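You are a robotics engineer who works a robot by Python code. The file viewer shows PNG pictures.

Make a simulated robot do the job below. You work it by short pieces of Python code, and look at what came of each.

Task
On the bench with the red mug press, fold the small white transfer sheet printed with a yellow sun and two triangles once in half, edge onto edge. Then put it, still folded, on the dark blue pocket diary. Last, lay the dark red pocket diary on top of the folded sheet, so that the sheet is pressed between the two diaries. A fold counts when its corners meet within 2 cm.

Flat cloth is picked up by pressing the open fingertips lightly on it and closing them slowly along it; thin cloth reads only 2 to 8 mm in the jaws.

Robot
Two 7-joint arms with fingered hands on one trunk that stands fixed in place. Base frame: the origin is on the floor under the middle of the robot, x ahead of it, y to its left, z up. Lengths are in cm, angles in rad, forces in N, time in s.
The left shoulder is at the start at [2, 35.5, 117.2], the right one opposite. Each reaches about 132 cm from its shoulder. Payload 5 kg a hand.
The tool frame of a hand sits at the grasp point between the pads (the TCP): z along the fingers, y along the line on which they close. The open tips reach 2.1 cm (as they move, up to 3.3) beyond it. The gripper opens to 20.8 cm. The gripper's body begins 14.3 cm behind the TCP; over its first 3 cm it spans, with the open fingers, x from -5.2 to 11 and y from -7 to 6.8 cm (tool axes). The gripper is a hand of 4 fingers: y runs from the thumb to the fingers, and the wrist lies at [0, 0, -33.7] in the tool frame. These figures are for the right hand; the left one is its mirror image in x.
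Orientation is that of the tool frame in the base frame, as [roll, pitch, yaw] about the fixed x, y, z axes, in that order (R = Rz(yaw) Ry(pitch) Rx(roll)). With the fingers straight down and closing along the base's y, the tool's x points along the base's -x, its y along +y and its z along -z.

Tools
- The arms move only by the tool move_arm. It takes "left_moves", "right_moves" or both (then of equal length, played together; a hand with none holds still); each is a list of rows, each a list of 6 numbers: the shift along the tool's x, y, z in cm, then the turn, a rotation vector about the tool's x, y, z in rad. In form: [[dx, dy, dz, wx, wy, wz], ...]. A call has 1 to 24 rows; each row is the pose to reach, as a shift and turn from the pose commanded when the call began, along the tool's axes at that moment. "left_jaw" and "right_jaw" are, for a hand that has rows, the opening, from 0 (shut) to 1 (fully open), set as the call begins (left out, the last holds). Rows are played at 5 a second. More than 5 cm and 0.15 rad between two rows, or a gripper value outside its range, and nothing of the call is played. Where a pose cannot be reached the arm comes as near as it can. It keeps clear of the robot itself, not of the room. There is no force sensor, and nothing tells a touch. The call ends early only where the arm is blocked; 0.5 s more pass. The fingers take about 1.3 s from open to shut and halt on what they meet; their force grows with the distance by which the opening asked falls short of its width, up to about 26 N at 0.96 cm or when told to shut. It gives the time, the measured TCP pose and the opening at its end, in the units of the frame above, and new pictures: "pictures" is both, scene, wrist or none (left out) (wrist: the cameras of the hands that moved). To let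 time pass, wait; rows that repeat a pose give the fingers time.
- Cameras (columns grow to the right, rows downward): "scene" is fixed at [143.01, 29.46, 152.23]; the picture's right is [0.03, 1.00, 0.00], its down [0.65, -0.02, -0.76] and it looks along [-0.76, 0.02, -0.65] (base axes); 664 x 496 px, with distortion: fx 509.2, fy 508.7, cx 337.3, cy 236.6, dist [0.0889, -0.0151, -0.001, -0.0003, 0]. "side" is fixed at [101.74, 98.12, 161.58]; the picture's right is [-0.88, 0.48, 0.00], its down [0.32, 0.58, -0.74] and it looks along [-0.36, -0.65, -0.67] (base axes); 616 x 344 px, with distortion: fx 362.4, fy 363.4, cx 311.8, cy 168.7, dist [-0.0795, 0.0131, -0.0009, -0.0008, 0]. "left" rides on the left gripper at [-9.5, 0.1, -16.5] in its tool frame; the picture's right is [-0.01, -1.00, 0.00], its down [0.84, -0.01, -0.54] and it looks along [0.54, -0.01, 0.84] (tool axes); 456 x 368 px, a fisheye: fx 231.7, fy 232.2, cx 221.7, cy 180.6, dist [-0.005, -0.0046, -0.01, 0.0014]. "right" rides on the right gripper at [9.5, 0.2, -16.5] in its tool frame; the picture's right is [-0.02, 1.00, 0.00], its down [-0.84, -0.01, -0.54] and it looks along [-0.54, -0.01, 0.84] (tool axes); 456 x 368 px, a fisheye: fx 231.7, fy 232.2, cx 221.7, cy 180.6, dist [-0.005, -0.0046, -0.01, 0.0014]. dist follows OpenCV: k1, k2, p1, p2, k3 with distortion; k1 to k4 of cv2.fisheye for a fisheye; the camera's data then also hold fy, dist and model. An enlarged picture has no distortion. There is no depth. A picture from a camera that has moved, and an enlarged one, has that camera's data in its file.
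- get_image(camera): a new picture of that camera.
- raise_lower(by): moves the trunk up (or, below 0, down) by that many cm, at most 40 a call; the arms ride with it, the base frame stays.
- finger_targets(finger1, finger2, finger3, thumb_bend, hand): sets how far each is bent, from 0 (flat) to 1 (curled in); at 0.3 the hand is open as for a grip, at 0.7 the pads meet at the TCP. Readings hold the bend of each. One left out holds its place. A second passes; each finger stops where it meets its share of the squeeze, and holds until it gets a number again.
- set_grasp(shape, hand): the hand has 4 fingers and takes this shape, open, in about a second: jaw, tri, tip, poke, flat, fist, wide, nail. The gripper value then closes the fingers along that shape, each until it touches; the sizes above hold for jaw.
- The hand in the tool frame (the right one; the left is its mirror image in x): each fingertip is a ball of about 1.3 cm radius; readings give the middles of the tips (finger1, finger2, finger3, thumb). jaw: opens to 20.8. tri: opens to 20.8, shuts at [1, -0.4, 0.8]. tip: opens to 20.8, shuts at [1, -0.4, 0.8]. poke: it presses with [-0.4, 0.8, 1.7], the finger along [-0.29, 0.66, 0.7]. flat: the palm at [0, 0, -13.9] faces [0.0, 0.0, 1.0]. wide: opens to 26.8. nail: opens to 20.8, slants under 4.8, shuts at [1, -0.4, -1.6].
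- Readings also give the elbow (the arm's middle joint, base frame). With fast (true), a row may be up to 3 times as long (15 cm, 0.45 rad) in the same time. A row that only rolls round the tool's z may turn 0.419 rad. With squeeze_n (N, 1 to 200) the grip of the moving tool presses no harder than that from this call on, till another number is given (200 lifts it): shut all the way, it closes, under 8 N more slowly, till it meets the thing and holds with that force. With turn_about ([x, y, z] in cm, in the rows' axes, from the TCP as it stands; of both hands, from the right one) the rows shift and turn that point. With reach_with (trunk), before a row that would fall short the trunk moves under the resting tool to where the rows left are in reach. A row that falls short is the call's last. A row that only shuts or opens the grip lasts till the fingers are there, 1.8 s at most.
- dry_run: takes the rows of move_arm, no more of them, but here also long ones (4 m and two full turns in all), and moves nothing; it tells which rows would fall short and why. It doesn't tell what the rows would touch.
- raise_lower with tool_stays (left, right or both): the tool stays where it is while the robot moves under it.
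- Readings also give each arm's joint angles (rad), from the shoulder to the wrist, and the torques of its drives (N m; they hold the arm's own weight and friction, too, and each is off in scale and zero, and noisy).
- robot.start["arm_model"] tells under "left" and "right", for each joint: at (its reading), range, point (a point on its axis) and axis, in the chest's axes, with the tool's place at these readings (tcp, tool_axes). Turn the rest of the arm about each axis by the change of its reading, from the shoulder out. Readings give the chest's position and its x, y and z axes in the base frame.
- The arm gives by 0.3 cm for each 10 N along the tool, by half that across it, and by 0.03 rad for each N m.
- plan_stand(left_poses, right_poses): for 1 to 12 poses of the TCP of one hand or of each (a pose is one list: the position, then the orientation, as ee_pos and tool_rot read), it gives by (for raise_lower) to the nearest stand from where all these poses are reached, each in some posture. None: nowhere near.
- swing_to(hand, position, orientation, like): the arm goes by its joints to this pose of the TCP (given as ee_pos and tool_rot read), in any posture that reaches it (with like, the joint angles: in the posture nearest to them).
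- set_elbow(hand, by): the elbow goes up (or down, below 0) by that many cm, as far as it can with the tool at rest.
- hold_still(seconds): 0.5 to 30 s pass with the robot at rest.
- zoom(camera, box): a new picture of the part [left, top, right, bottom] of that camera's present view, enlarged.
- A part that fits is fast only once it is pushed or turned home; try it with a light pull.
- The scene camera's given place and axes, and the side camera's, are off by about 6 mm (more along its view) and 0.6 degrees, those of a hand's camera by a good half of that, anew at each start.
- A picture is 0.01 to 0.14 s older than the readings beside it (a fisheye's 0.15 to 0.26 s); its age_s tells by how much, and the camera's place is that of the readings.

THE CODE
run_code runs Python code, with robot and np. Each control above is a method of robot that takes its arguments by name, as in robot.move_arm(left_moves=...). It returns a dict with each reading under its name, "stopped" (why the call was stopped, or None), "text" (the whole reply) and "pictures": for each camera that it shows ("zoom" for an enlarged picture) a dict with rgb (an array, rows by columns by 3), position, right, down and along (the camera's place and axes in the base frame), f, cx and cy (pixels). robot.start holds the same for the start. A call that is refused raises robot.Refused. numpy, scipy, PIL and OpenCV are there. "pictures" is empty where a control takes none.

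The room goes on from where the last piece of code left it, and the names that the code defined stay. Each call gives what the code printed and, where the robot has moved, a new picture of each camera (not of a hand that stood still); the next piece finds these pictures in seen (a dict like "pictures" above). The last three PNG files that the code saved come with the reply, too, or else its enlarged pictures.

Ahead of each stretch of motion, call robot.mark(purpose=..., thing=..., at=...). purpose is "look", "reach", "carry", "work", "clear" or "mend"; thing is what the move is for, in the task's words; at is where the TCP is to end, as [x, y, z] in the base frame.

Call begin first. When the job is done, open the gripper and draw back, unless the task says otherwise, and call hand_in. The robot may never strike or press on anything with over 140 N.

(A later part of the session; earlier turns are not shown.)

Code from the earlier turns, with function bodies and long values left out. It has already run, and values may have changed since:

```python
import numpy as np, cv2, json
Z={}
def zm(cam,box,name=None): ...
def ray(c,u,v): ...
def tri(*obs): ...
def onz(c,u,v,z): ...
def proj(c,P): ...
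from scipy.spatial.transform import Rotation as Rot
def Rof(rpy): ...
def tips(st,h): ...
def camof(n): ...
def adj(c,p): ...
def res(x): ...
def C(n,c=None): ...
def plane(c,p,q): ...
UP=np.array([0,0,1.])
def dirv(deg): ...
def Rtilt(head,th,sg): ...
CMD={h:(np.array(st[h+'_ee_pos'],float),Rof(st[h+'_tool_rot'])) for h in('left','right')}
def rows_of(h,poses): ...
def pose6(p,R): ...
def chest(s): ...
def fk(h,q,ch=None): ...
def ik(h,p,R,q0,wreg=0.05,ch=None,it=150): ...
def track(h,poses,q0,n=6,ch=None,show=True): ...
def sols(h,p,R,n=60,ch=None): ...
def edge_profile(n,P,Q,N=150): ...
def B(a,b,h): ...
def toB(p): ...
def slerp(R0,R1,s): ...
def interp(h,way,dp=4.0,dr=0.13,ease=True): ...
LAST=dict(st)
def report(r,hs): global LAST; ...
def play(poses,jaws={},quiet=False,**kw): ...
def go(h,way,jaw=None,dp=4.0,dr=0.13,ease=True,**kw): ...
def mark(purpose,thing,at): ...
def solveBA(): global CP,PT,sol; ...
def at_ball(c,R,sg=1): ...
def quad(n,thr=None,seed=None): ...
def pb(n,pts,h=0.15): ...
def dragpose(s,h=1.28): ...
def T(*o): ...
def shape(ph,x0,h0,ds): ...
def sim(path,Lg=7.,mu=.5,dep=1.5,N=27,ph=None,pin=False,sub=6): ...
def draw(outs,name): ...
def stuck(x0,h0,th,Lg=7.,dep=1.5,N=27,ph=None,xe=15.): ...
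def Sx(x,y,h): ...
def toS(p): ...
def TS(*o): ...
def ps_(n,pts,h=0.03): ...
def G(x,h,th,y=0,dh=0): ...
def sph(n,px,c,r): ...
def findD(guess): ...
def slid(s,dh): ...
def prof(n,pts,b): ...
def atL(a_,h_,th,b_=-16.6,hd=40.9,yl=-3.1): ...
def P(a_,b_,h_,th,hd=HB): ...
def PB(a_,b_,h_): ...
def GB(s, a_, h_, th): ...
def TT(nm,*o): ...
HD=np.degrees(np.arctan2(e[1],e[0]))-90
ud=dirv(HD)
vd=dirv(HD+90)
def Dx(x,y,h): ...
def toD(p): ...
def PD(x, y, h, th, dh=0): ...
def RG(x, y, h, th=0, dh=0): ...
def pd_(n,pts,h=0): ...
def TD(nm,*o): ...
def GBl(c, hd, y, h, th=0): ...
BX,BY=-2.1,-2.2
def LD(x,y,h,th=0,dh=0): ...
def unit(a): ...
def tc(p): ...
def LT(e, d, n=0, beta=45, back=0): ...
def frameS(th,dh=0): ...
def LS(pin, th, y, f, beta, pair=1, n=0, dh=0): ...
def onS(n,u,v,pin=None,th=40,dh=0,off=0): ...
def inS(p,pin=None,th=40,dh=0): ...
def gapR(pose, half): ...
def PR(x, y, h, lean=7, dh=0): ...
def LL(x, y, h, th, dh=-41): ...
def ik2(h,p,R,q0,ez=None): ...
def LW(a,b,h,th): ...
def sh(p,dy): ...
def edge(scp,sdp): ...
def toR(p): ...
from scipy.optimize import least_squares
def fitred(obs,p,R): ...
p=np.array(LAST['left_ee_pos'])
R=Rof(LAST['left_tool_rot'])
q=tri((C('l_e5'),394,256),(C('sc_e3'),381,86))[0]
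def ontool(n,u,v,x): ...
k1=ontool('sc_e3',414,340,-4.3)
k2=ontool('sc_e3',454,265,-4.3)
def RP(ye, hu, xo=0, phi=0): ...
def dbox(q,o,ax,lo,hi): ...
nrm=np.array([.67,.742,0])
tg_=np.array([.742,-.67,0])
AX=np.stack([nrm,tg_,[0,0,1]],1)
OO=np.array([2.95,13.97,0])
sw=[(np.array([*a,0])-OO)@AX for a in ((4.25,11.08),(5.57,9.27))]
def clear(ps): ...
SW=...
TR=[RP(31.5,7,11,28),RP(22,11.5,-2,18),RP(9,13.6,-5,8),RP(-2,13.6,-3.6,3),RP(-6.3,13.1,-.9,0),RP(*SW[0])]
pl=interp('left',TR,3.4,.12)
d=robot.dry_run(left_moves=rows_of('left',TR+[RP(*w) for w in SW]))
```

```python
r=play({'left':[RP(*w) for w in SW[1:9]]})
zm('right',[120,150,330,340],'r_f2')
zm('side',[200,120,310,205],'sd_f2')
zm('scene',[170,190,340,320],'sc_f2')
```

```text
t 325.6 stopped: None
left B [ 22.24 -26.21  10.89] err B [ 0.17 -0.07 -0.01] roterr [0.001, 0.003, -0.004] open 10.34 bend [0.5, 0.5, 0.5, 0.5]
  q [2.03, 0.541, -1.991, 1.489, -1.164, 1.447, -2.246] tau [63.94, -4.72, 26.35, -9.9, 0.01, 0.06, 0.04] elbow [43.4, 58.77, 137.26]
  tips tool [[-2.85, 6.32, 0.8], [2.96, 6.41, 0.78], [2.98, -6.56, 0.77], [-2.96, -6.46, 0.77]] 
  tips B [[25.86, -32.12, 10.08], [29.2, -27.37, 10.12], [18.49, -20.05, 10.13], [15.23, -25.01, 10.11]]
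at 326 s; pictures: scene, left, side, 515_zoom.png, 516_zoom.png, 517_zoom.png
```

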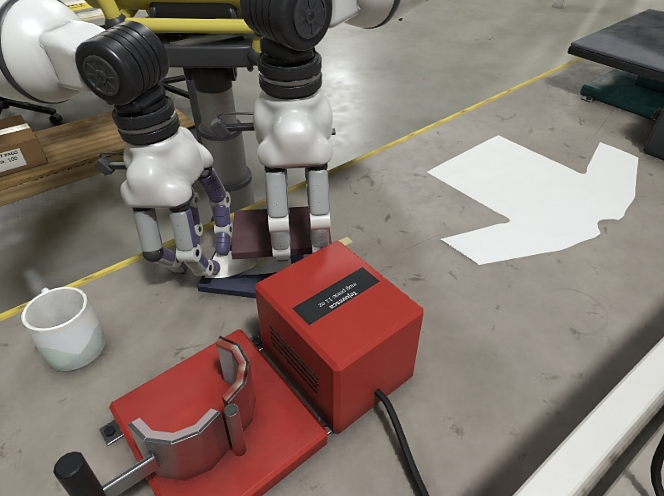

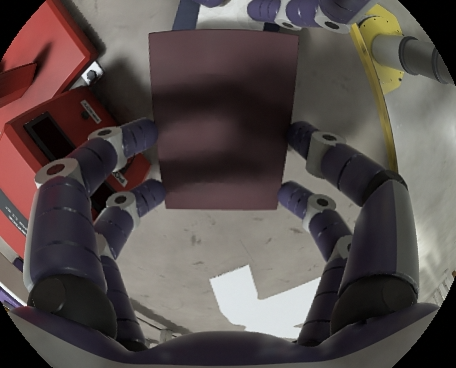

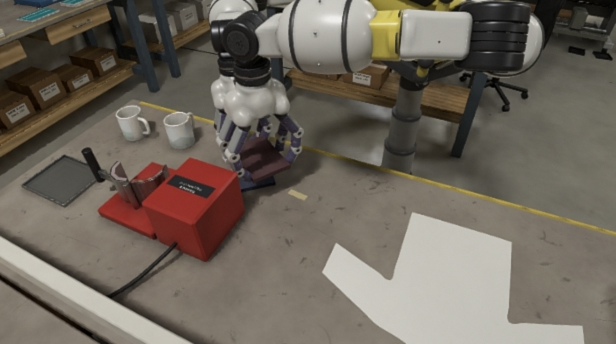

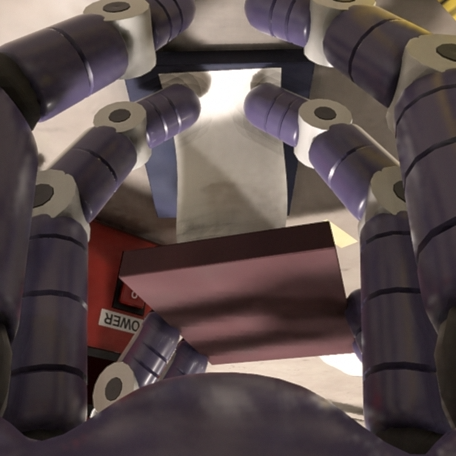

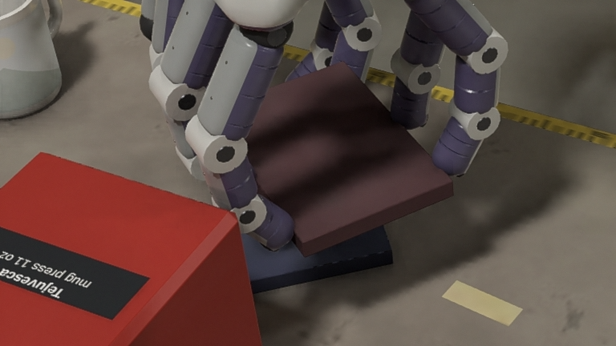

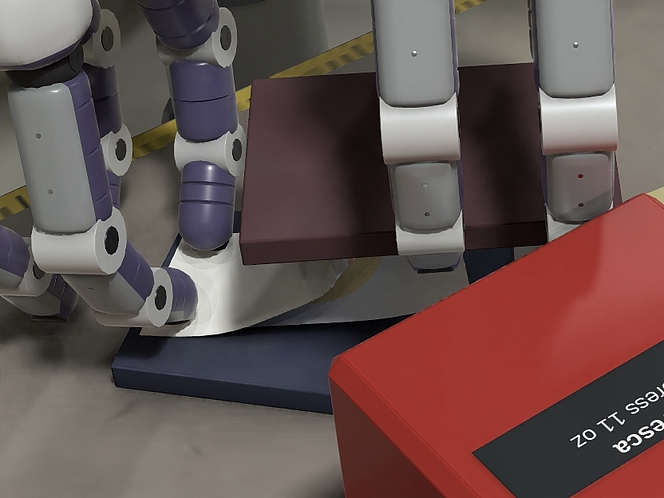

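```python
r=play({'left':[RP(*w) for w in SW[9:13]]})
zm('left',[40,110,220,290],'l_f3')
zm('right',[140,150,310,300],'r_f3')
zm('scene',[180,220,330,320],'sc_f3')
```

```text
t 327.7 stopped: None
left B [ 22.11 -29.15   6.92] err B [ 0.04 -0.07  0.12] roterr [-0.002, 0.001, -0.002] open 10.34 bend [0.5, 0.5, 0.5, 0.5]
  q [1.969, 0.496, -1.983, 1.449, -1.196, 1.41, -2.48] tau [65.14, -3.72, 28.21, -9.91, 0.3, -0.02, 0.05] elbow [45.61, 56.98, 134.7]
  tips tool [[-2.85, 6.32, 0.8], [2.96, 6.41, 0.78], [2.98, -6.56, 0.77], [-2.96, -6.46, 0.77]] 
  tips B [[24.18, -35.77, 6.13], [28.59, -31.98, 6.15], [19.98, -22.27, 6.14], [15.61, -26.29, 6.14]]
at 328 s; pictures: scene, left, side, 520_zoom.png, 521_zoom.png, 522_zoom.png
```

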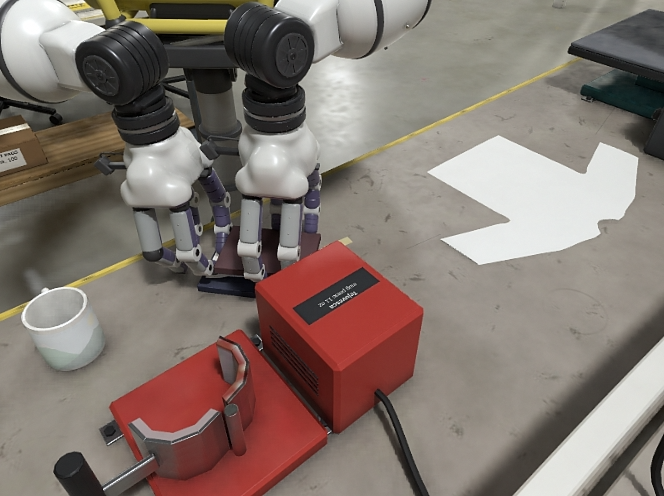

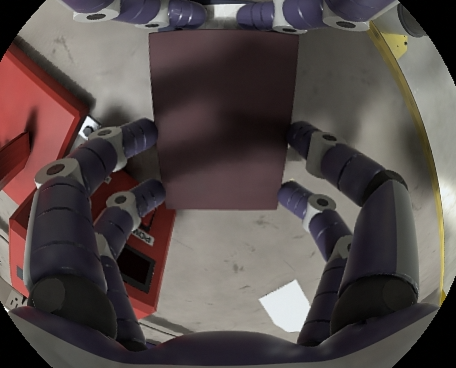

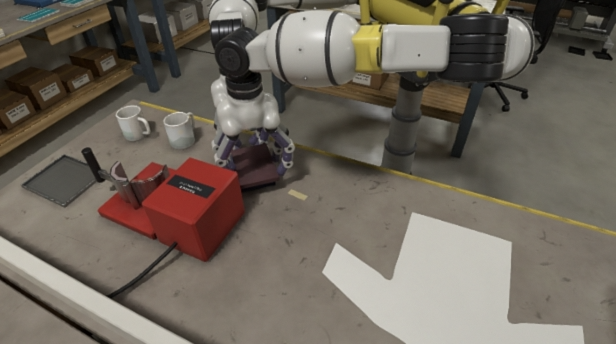

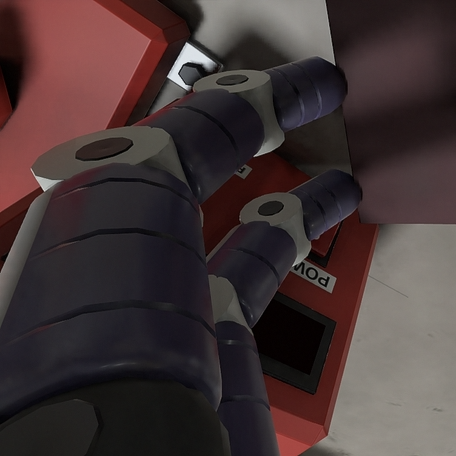

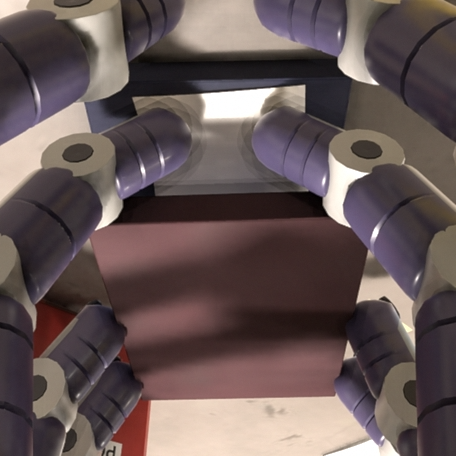

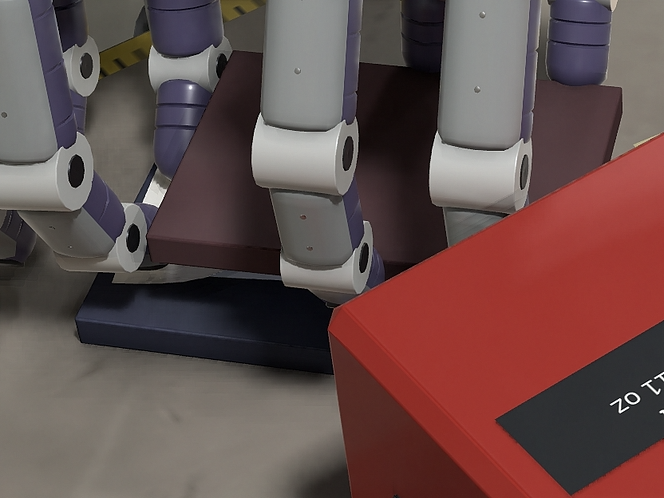

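```python
pd_('r_f3',[(133,97),(304,85)],.2);pd_('r_f2',[(160,74),(280,68)],.2);pd_('sc_f3',[(111,282),(76,318)],.1)
print([toD(t).round(2).tolist() for t in tips(LAST,'right')],[toD(t).round(2).tolist() for t in tips(LAST,'left')],LAST['right_joint torques'])
zm('right',[120,250,220,335],'r_f4')
zm('side',[205,140,295,200],'sd_f4')
zm('right',[175,165,270,215],'r_f5')
```

```text
r_f3 (133, 97) [ 1.48 -9.5   0.2 ]
r_f3 (304, 85) [ -5.45 -10.01   0.2 ]
r_f2 (160, 74) [ 1.4  -9.64  0.2 ]
r_f2 (280, 68) [-5.44 -9.97  0.2 ]
sc_f3 (111, 282) [ 1.41 -9.54  0.1 ]
sc_f3 (76, 318) [  3.48 -10.15   0.1 ]
[[-4.53, -14.19, 0.81], [-4.6, -8.47, 1.57], [0.41, -8.54, 1.5], [0.31, -14.31, 0.74]] [[3.79, 1.28, 4.73], [3.77, 7.09, 4.76], [-9.2, 6.86, 4.75], [-8.98, 0.92, 4.74]] [76.13, -2.67, 16.59, -3.49, 0.07, 0.45, -0.77]
at 328 s; pictures: 524_zoom.png, 525_zoom.png, 526_zoom.png
```

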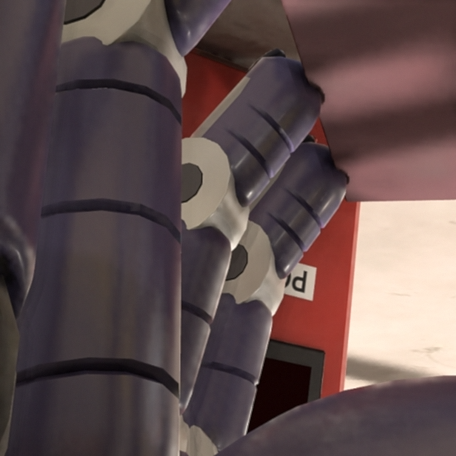

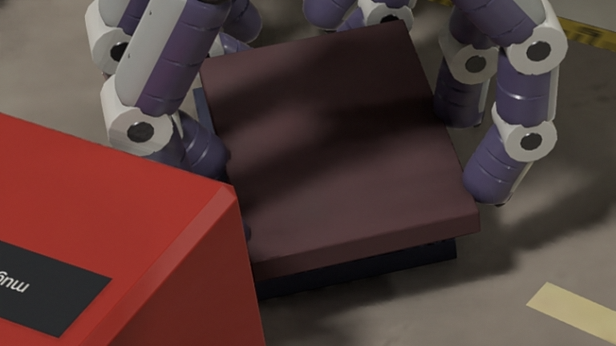

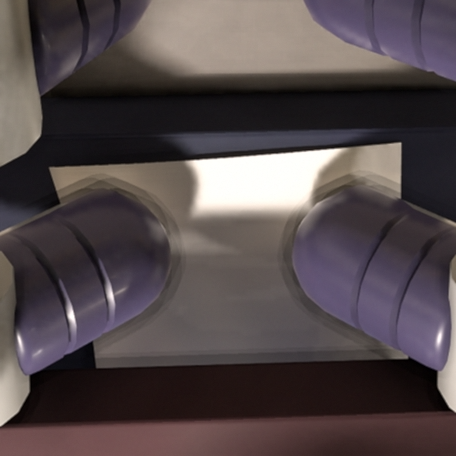

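```python
r=play({'left':[RP(-7.05,2.3,-.5,0),RP(-7.1,1.5,-.4,0),RP(-7.1,.9,-.3,0),RP(-7.1,.5,-.25,0),RP(-7.1,.25,-.25,0)]})
print([toD(t).round(2).tolist() for t in tips(LAST,'left')])
zm('right',[175,165,270,215],'r_f6')
zm('side',[205,145,295,205],'sd_f6')
zm('scene',[180,230,300,320],'sc_f6')
```

```text
t 329.2 stopped: None
left B [ 22.24 -29.51   3.83] err B [-0.    0.01 -0.02] roterr [-0.002, 0.001, -0.007] open 10.34 bend [0.5, 0.5, 0.5, 0.5]
  q [1.932, 0.49, -1.988, 1.447, -1.223, 1.382, -2.487] tau [64.8, -1.22, 26.93, -9.16, 0.36, -0.2, 0.04] elbow [46.21, 56.46, 133.04]
  tips tool [[-2.85, 6.32, 0.8], [2.96, 6.41, 0.78], [2.98, -6.56, 0.77], [-2.96, -6.46, 0.77]] 
  tips B [[24.23, -36.15, 3.04], [28.68, -32.41, 3.06], [20.2, -22.6, 3.05], [15.78, -26.56, 3.05]]
[[4.11, 1.07, 1.64], [4.16, 6.88, 1.67], [-8.81, 6.81, 1.66], [-8.67, 0.87, 1.65]]
at 329 s; pictures: scene, left, side, 528_zoom.png, 529_zoom.png, 530_zoom.png
```

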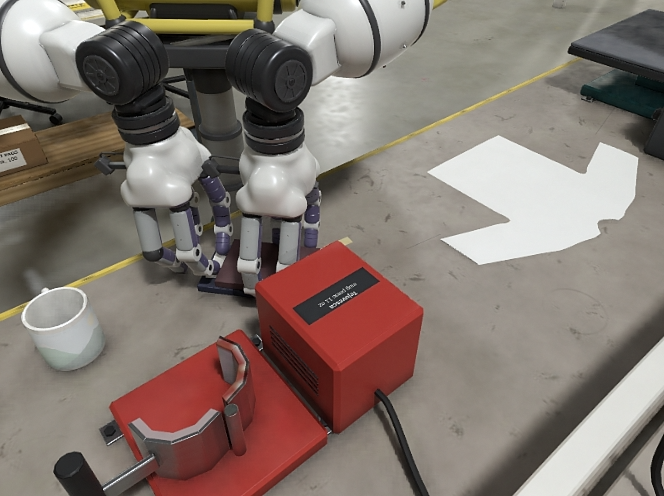

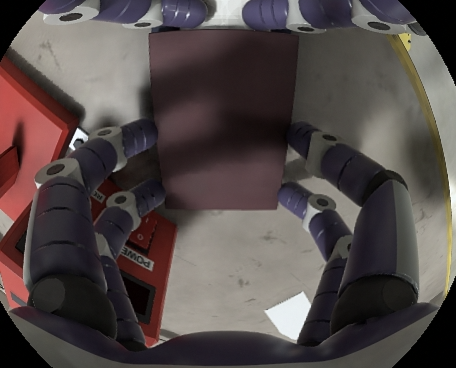

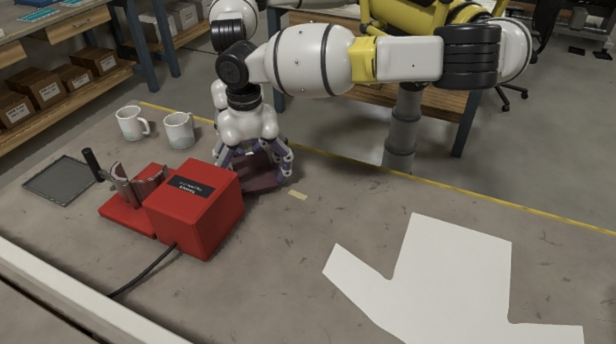

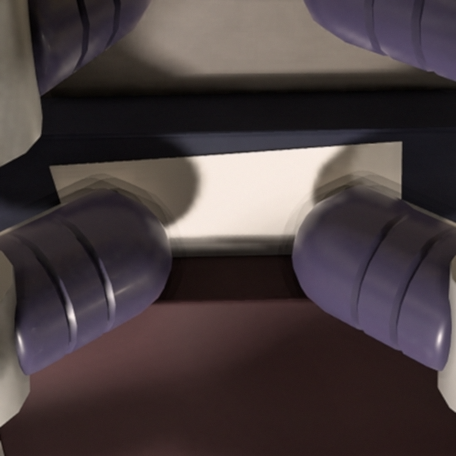

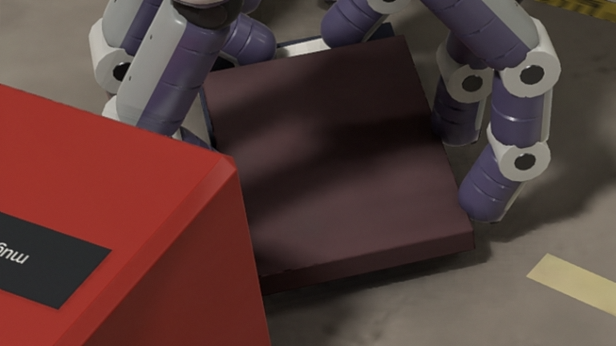

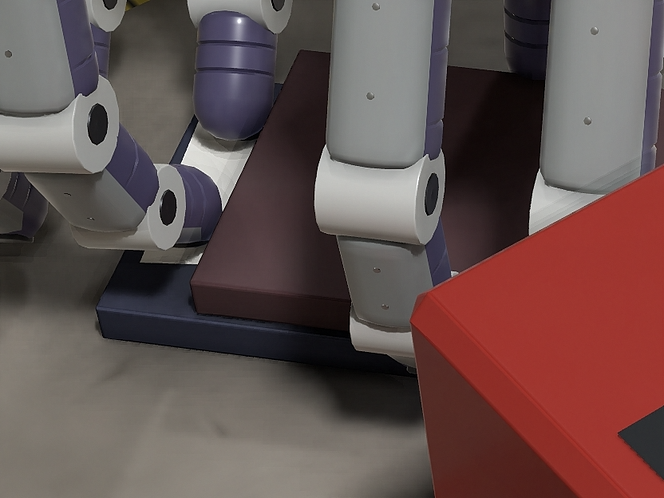

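```python
pr=[PR(*w) for w in ((-2.1,-8.6,1.8),(-2.1,-9.0,2.4),(-2.1,-10.1,2.5),(-2.1,-11.1,2.1),(-2.1,-11.55,1.45),(-2.1,-11.6,1.0))]
l2=[RP(-7.1,.7,-.25),RP(-10.1,.7,-.1),RP(-10.1,.25,-.1)]
d=robot.dry_run(right_moves=rows_of('right',pr+[pr[-1]]*3),left_moves=rows_of('left',[CMD['left']]*6+l2));print(d['text'])
if 'every row is in reach' in d['text']:
    mark('clear','folded transfer sheet',pr[-1][0])
    r=play({'right':pr})
    print([toD(t).round(2).tolist() for t in tips(LAST,'right')])
    zm('right',[165,180,280,240],'r_f7')
    zm('left',[150,0,300,60],'l_f7')
    zm('scene',[190,240,250,300],'sc_f7')
```

```text
every row is in reach
left fingertips at the last pose, as now bent (base frame): [[84.5, 16.6, 91.1], [85.7, 22.3, 91.1], [73.0, 25.0, 91.1], [71.8, 19.2, 91.1]]
right fingertips at the last pose, as now bent (base frame): [[72.6, 3.5, 89.6], [73.7, 9.2, 90.3], [78.5, 8.1, 90.3], [77.3, 2.4, 89.6]]
t 330.8 stopped: None
right B [  8.22 -41.62   2.75] err B [-0.08 -0.03 -0.14] roterr [-0.0, 0.002, 0.003] open 2.2 bend [0.66, 0.65, 0.65, 0.66]
  q [1.655, 0.161, -1.569, 1.323, -1.471, 1.489, 1.375] tau [86.65, -0.39, 23.05, -4.88, 0.29, -0.14, -0.62] elbow [52.86, -39.71, 122.31]
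  tips tool [[2.84, 2.45, 0.87], [-2.98, 2.48, 0.85], [-2.86, -2.49, 0.94], [2.95, -2.39, 0.92]] 
  tips B [[4.56, -41.51, 1.55], [8.94, -37.75, 2.26], [12.08, -41.61, 2.16], [7.62, -45.27, 1.48]]
[[-4.58, -17.37, 0.15], [-4.6, -11.59, 0.87], [0.37, -11.72, 0.76], [0.26, -17.49, 0.09]]
at 331 s; pictures: scene, right, side, 534_zoom.png, 535_zoom.png, 536_zoom.png
```

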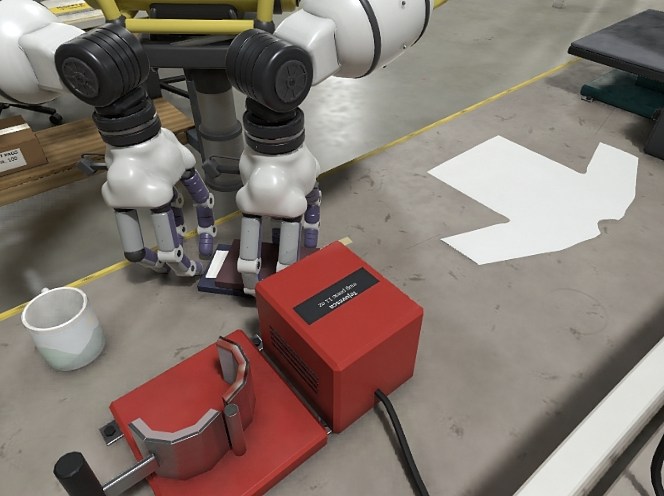

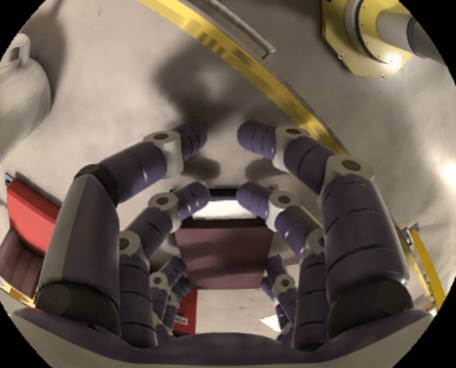

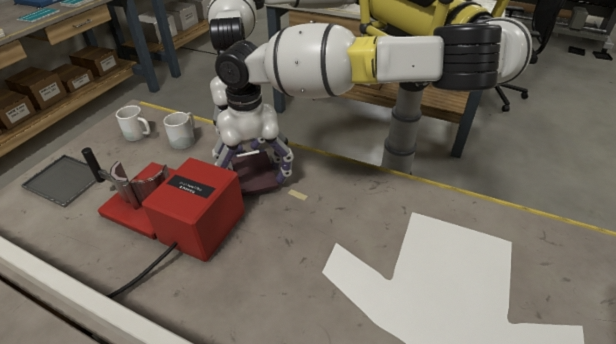

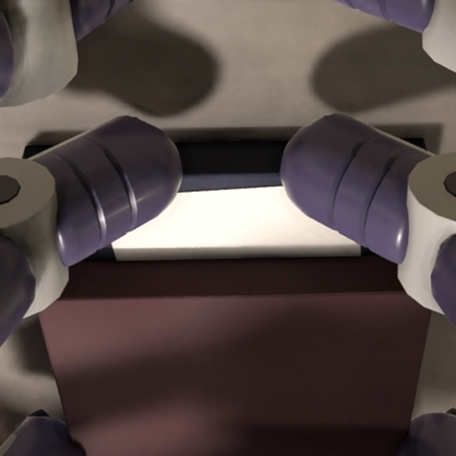

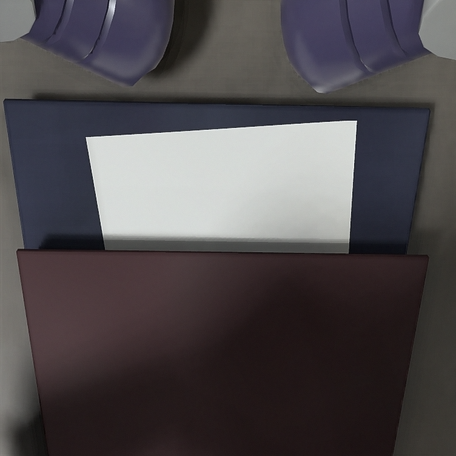

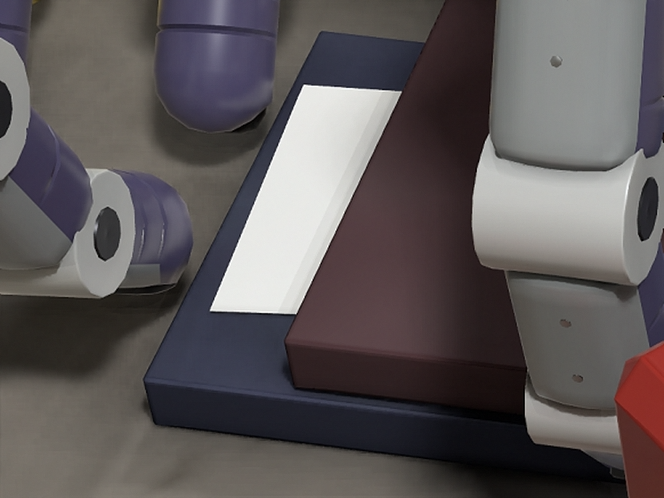

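```python
pd_('l_f7',[(86,137),(105,249),(356,121),(349,252)],.2);pd_('l_f7',[(4,99),(431,108)],-.08);pd_('l_f7',[(17,250),(428,255)],1.5)
pd_('sc_f7',[(210,311),(296,314),(303,85),(401,91)],.2)
zm('scene',[203,275,223,290],'sc_f8');zm('left',[165,0,215,40],'l_f8')
```

```text
l_f7 (86, 137) [ 1.54 -9.56  0.2 ]
l_f7 (105, 249) [ 1.26 -7.26  0.2 ]
l_f7 (356, 121) [ -5.41 -10.02   0.2 ]
l_f7 (349, 252) [-5.66 -7.36  0.2 ]
l_f7 (4, 99) [  3.61 -10.28  -0.08]
l_f7 (431, 108) [ -7.35 -10.37  -0.08]
l_f7 (17, 250) [ 3.36 -7.08  1.5 ]
l_f7 (428, 255) [-7.5  -7.22  1.5 ]
sc_f7 (210, 311) [ 1.51 -9.51  0.2 ]
sc_f7 (296, 314) [ 1.29 -7.73  0.2 ]
sc_f7 (303, 85) [ -5.52 -10.03   0.2 ]
sc_f7 (401, 91) [-5.7  -7.84  0.2 ]
at 331 s; pictures: 538_zoom.png, 539_zoom.png
```

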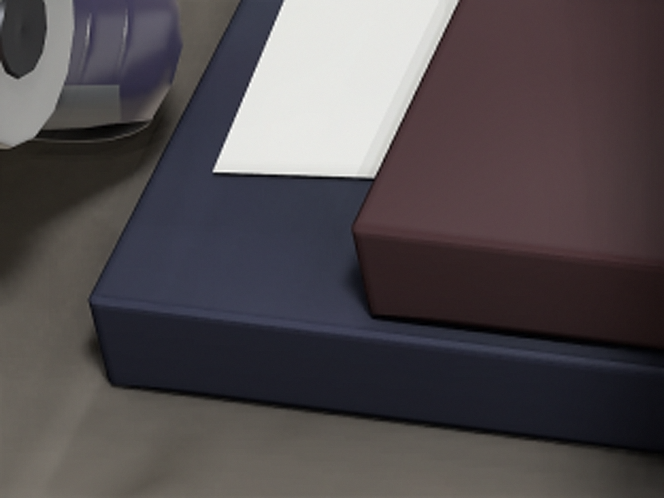

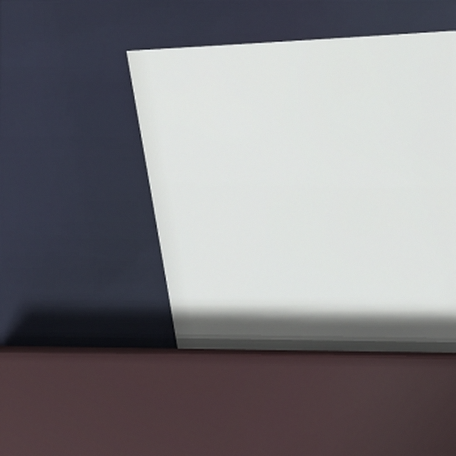

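```python
pl=[RP(*w) for w in ((-7.12,.62,-.25),(-8.0,.72,-.2),(-9.3,.72,-.12),(-10.1,.66,-.05),(-10.15,.4,-.05),(-10.15,.2,-.05))]
mark('carry','dark red pocket diary',pl[-1][0])
r=play({'left':pl})
zm('right',[165,170,280,240],'r_f9')
zm('side',[205,140,295,200],'sd_f9')
zm('scene',[185,235,275,305],'sc_f9')
```

```text
t 332.5 stopped: None
left B [ 19.83 -31.77   3.74] err B [-0.23 -0.12 -0.06] roterr [0.001, 0.0, 0.001] open 10.34 bend [0.5, 0.5, 0.5, 0.5]
  q [1.929, 0.449, -1.984, 1.442, -1.213, 1.374, -2.463] tau [66.44, -0.26, 26.07, -9.49, 0.12, -0.15, 0.0] elbow [46.82, 54.84, 133.48]
  tips tool [[-2.85, 6.32, 0.8], [2.96, 6.41, 0.78], [2.98, -6.56, 0.77], [-2.96, -6.46, 0.77]] 
  tips B [[21.76, -38.43, 2.94], [26.24, -34.73, 2.96], [17.84, -24.85, 2.97], [13.39, -28.78, 2.97]]
at 333 s; pictures: scene, left, side, 541_zoom.png, 542_zoom.png, 543_zoom.png
```

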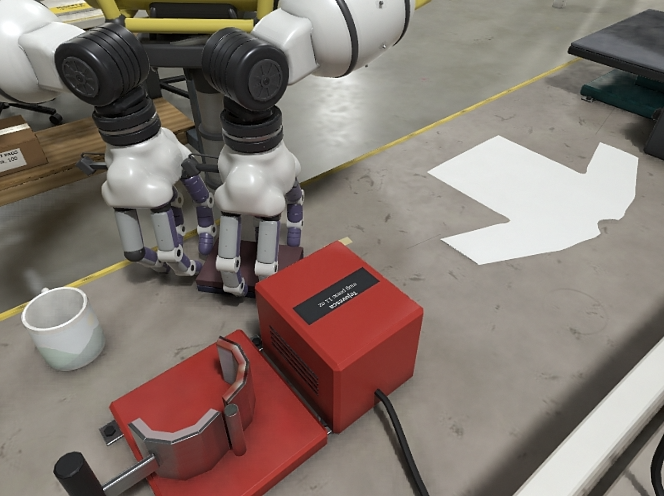

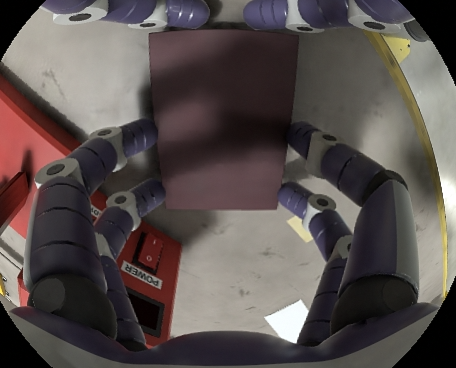

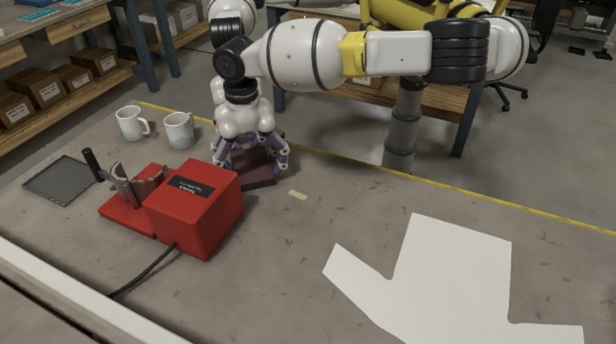

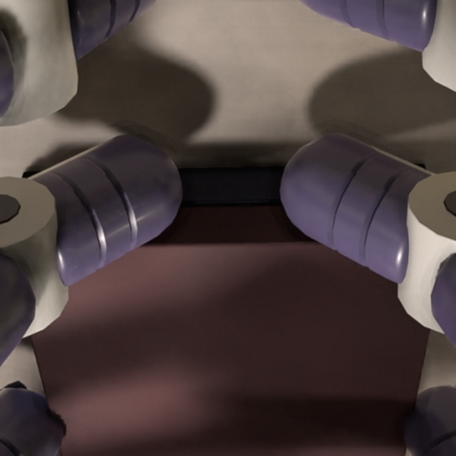

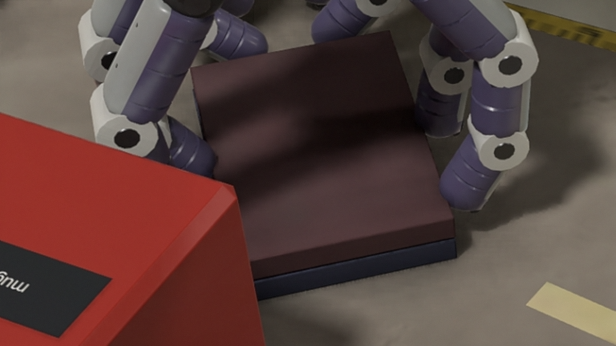

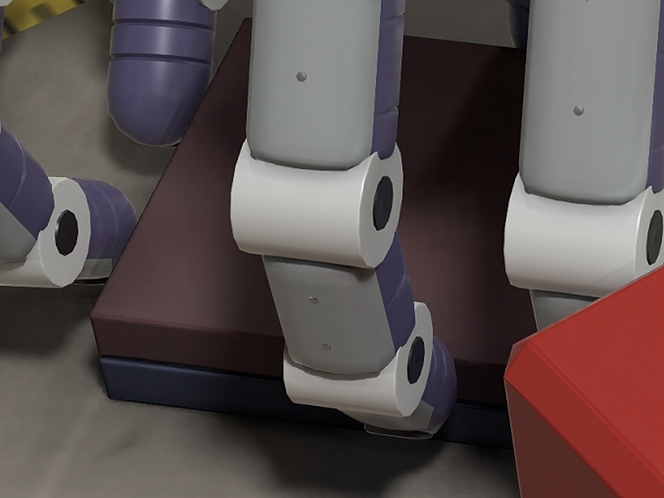

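```python
p,R=CMD['left']
wl=[(p+UP*4,R),(p+UP*10-ud*3,R),(p+UP*17-ud*14+vd*9,Rtilt(HD+5,10,1)),(p+UP*20-ud*20+vd*20,Rtilt(HD+10,15,1))]
pl=[CMD['left']]*2+interp('left',wl,3.6,.12)
pr=interp('right',[PR(-2.3,-12.8,2.2),PR(-4,-15,7),PR(-12,-19,17),PR(-17,-21,21)],3.2,.12)
n=max(len(pl),len(pr));pl+=[pl[-1]]*(n-len(pl));pr+=[pr[-1]]*(n-len(pr))
d=robot.dry_run(left_moves=rows_of('left',pl),right_moves=rows_of('right',pr));print(n,d['text'],np.min([clear(q) for q in pl],0))
if 'every row is in reach' in d['text']:
    mark('clear','dark red pocket diary',pl[-1][0])
    r=play({'left':pl,'right':pr},{'left':0.62,'right':0.5})
    zm('side',[215,140,295,200],'sd_g1')
    zm('scene',[185,225,325,315],'sc_g1')
```

```text
14 every row is in reach
left fingertips at the last pose, as now bent (base frame): [[69.7, 41.3, 112.7], [69.9, 47.1, 112.7], [57.4, 47.5, 109.3], [57.2, 41.6, 109.3]]
right fingertips at the last pose, as now bent (base frame): [[56.1, -2.6, 109.6], [57.2, 3.1, 110.3], [62.1, 2.0, 110.3], [60.8, -3.7, 109.6]] [3.4 3.8 5.7 4. ]
t 335.8 stopped: None
left B [22.38 -3.41 23.75] err B [ 0.1   0.05 -0.05] roterr [0.0, -0.01, 0.002] open 12.98 bend [0.45, 0.45, 0.45, 0.45]
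  q [2.349, 1.073, -1.962, 1.993, -1.314, 1.524, -2.309] tau [38.95, -20.9, 25.16, -10.57, -0.71, -1.04, 0.18] elbow [22.37, 78.41, 136.59]
  tips tool [[-2.85, 7.71, 0.87], [2.89, 7.77, 0.87], [2.95, -7.71, 0.89], [-2.97, -7.71, 0.85]] 
  tips B [[26.46, -10.5, 24.93], [30.17, -6.12, 24.89], [18.7, 3.46, 20.87], [14.91, -1.08, 20.96]]
right B [ -8.67 -36.2   22.95] err B [-0.14  0.17  0.06] roterr [-0.0, 0.002, 0.003] open 10.33 bend [0.5, 0.5, 0.5, 0.5]
  q [1.88, 0.346, -1.412, 1.731, -1.246, 1.656, 1.653] tau [71.78, 0.2, 21.99, -10.73, -0.1, -0.11, -0.77] elbow [48.98, -49.23, 133.8]
  tips tool [[2.91, 6.44, 0.83], [-2.91, 6.48, 0.89], [-2.93, -6.37, 0.82], [3.01, -6.55, 0.87]] 
  tips B [[-14.97, -33.1, 21.78], [-10.59, -29.32, 22.42], [-2.26, -39.11, 22.48], [-6.63, -43.06, 21.72]]
at 336 s; pictures: scene, right, left, side, 547_zoom.png, 548_zoom.png
```

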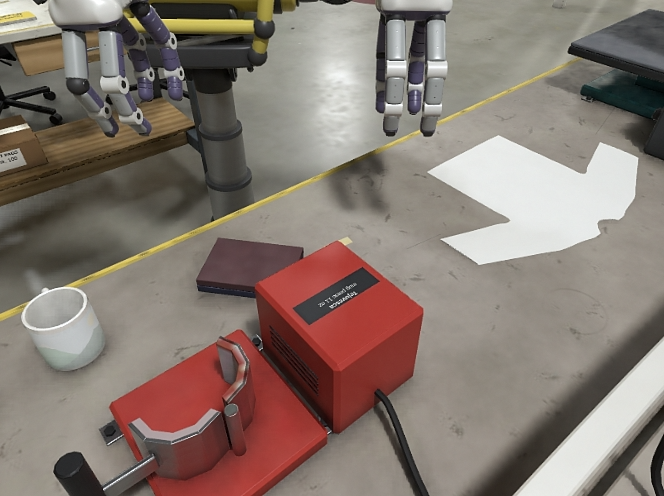

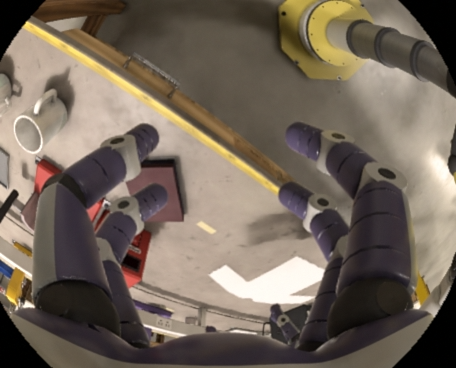

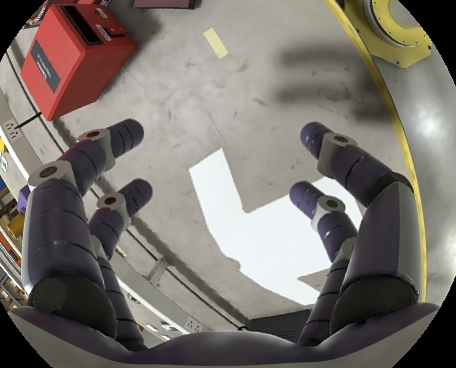

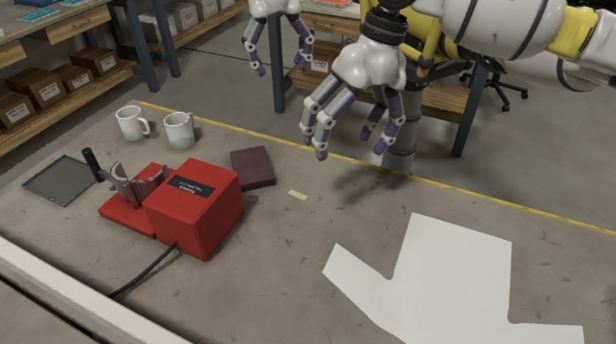

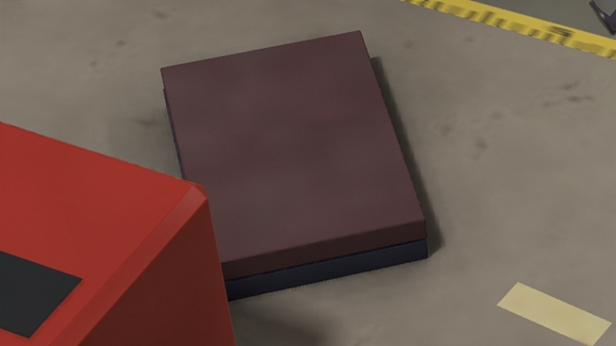

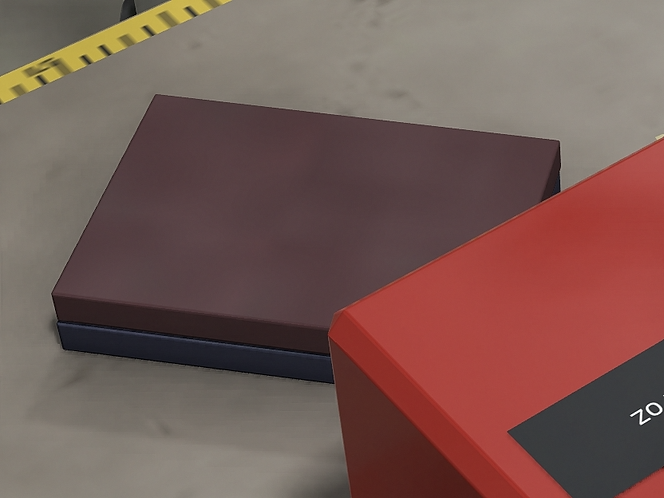

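```python
r=robot.hold_still(seconds=4)
zm('left',[20,0,210,130],'l_g2');zm('side',[215,140,295,200],'sd_g2');zm('scene',[185,225,325,315],'sc_g2')
for nm,a,b in (('near right',(361,31),(156,95)),('far right',(161,69),(52,293)),('near left',(425,219),(559,141))): TD(nm,('sd_g2',*a),('sc_g2',*b))
TD('blue near left, bottom',('sd_g2',427,257),('sc_g2',558,196))
pd_('sc_g2',[(62,349)],-1.33)
print(np.abs(Z['sc_g2']['rgb'].astype(float)-Z['sc_g1']['rgb']).mean(),[k for k in Z if k.startswith(('l_','r_'))][:40])
```

```text
near right [ -7.59 -10.29   1.43] [0.02, 0.02]
far right [  3.36 -10.18   1.46] [0.01, 0.01]
near left [-7.61  5.64  1.48] [0.02, 0.02]
blue near left, bottom [-7.54  5.49 -1.29] [0.04, 0.04]
sc_g2 (62, 349) [  3.42 -10.29  -1.33]
0.8411114336865534 ['l_sheet', 'r_blue', 'r_sheet', 'l_T', 'r_edge', 'l_edge', 'r_full', 'l_full', 'r_h', 'r_press', 'l_s3', 'r_s3', 'r_b3', 'l_t', 'r_t', 'r_h2', 'l_dr', 'l_f', 'l_e', 'r_e', 'l_d', 'r_f', 'r_a3', 'r_a5', 'l_a6', 'r_a6', 'l_a7', 'r_a7', 'l_a8', 'r_a8', 'l_a9', 'r_a9', 'l_b1', 'r_b2', 'l_b3', 'l_b4', 'r_b5', 'l_b5', 'l_b6', 'l_b7']
at 340 s; pictures: scene, side, 551_zoom.png, 552_zoom.png, 553_zoom.png
```

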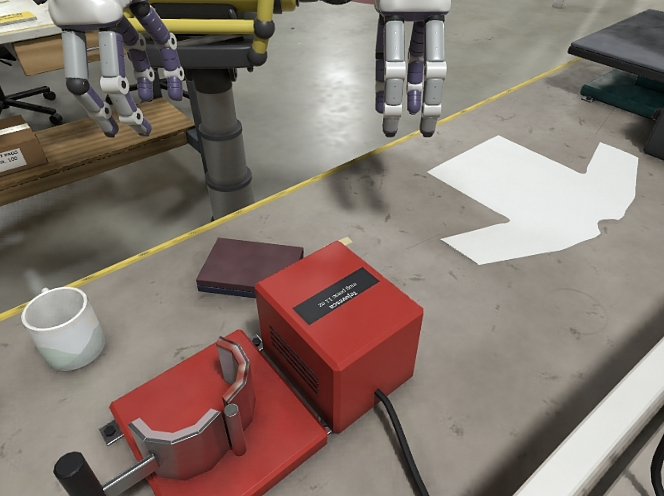

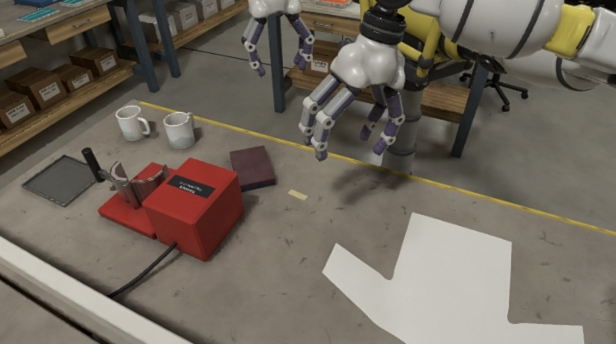

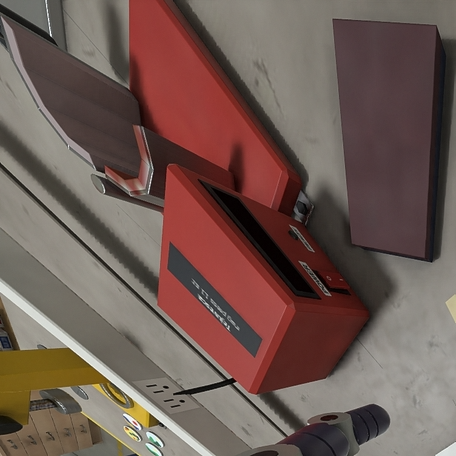

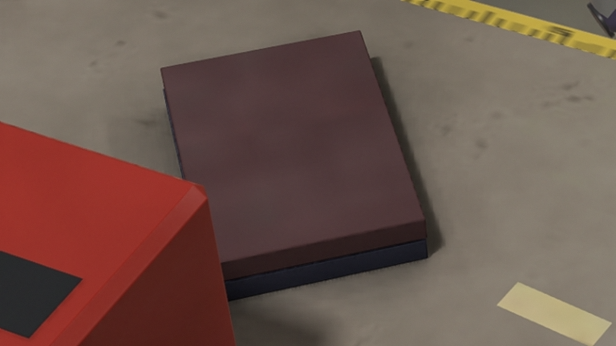

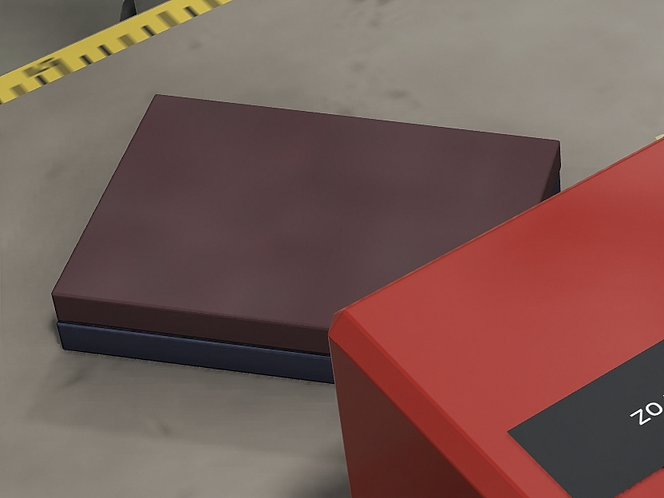

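Request:
hand_in()

```text
Handed in.
```

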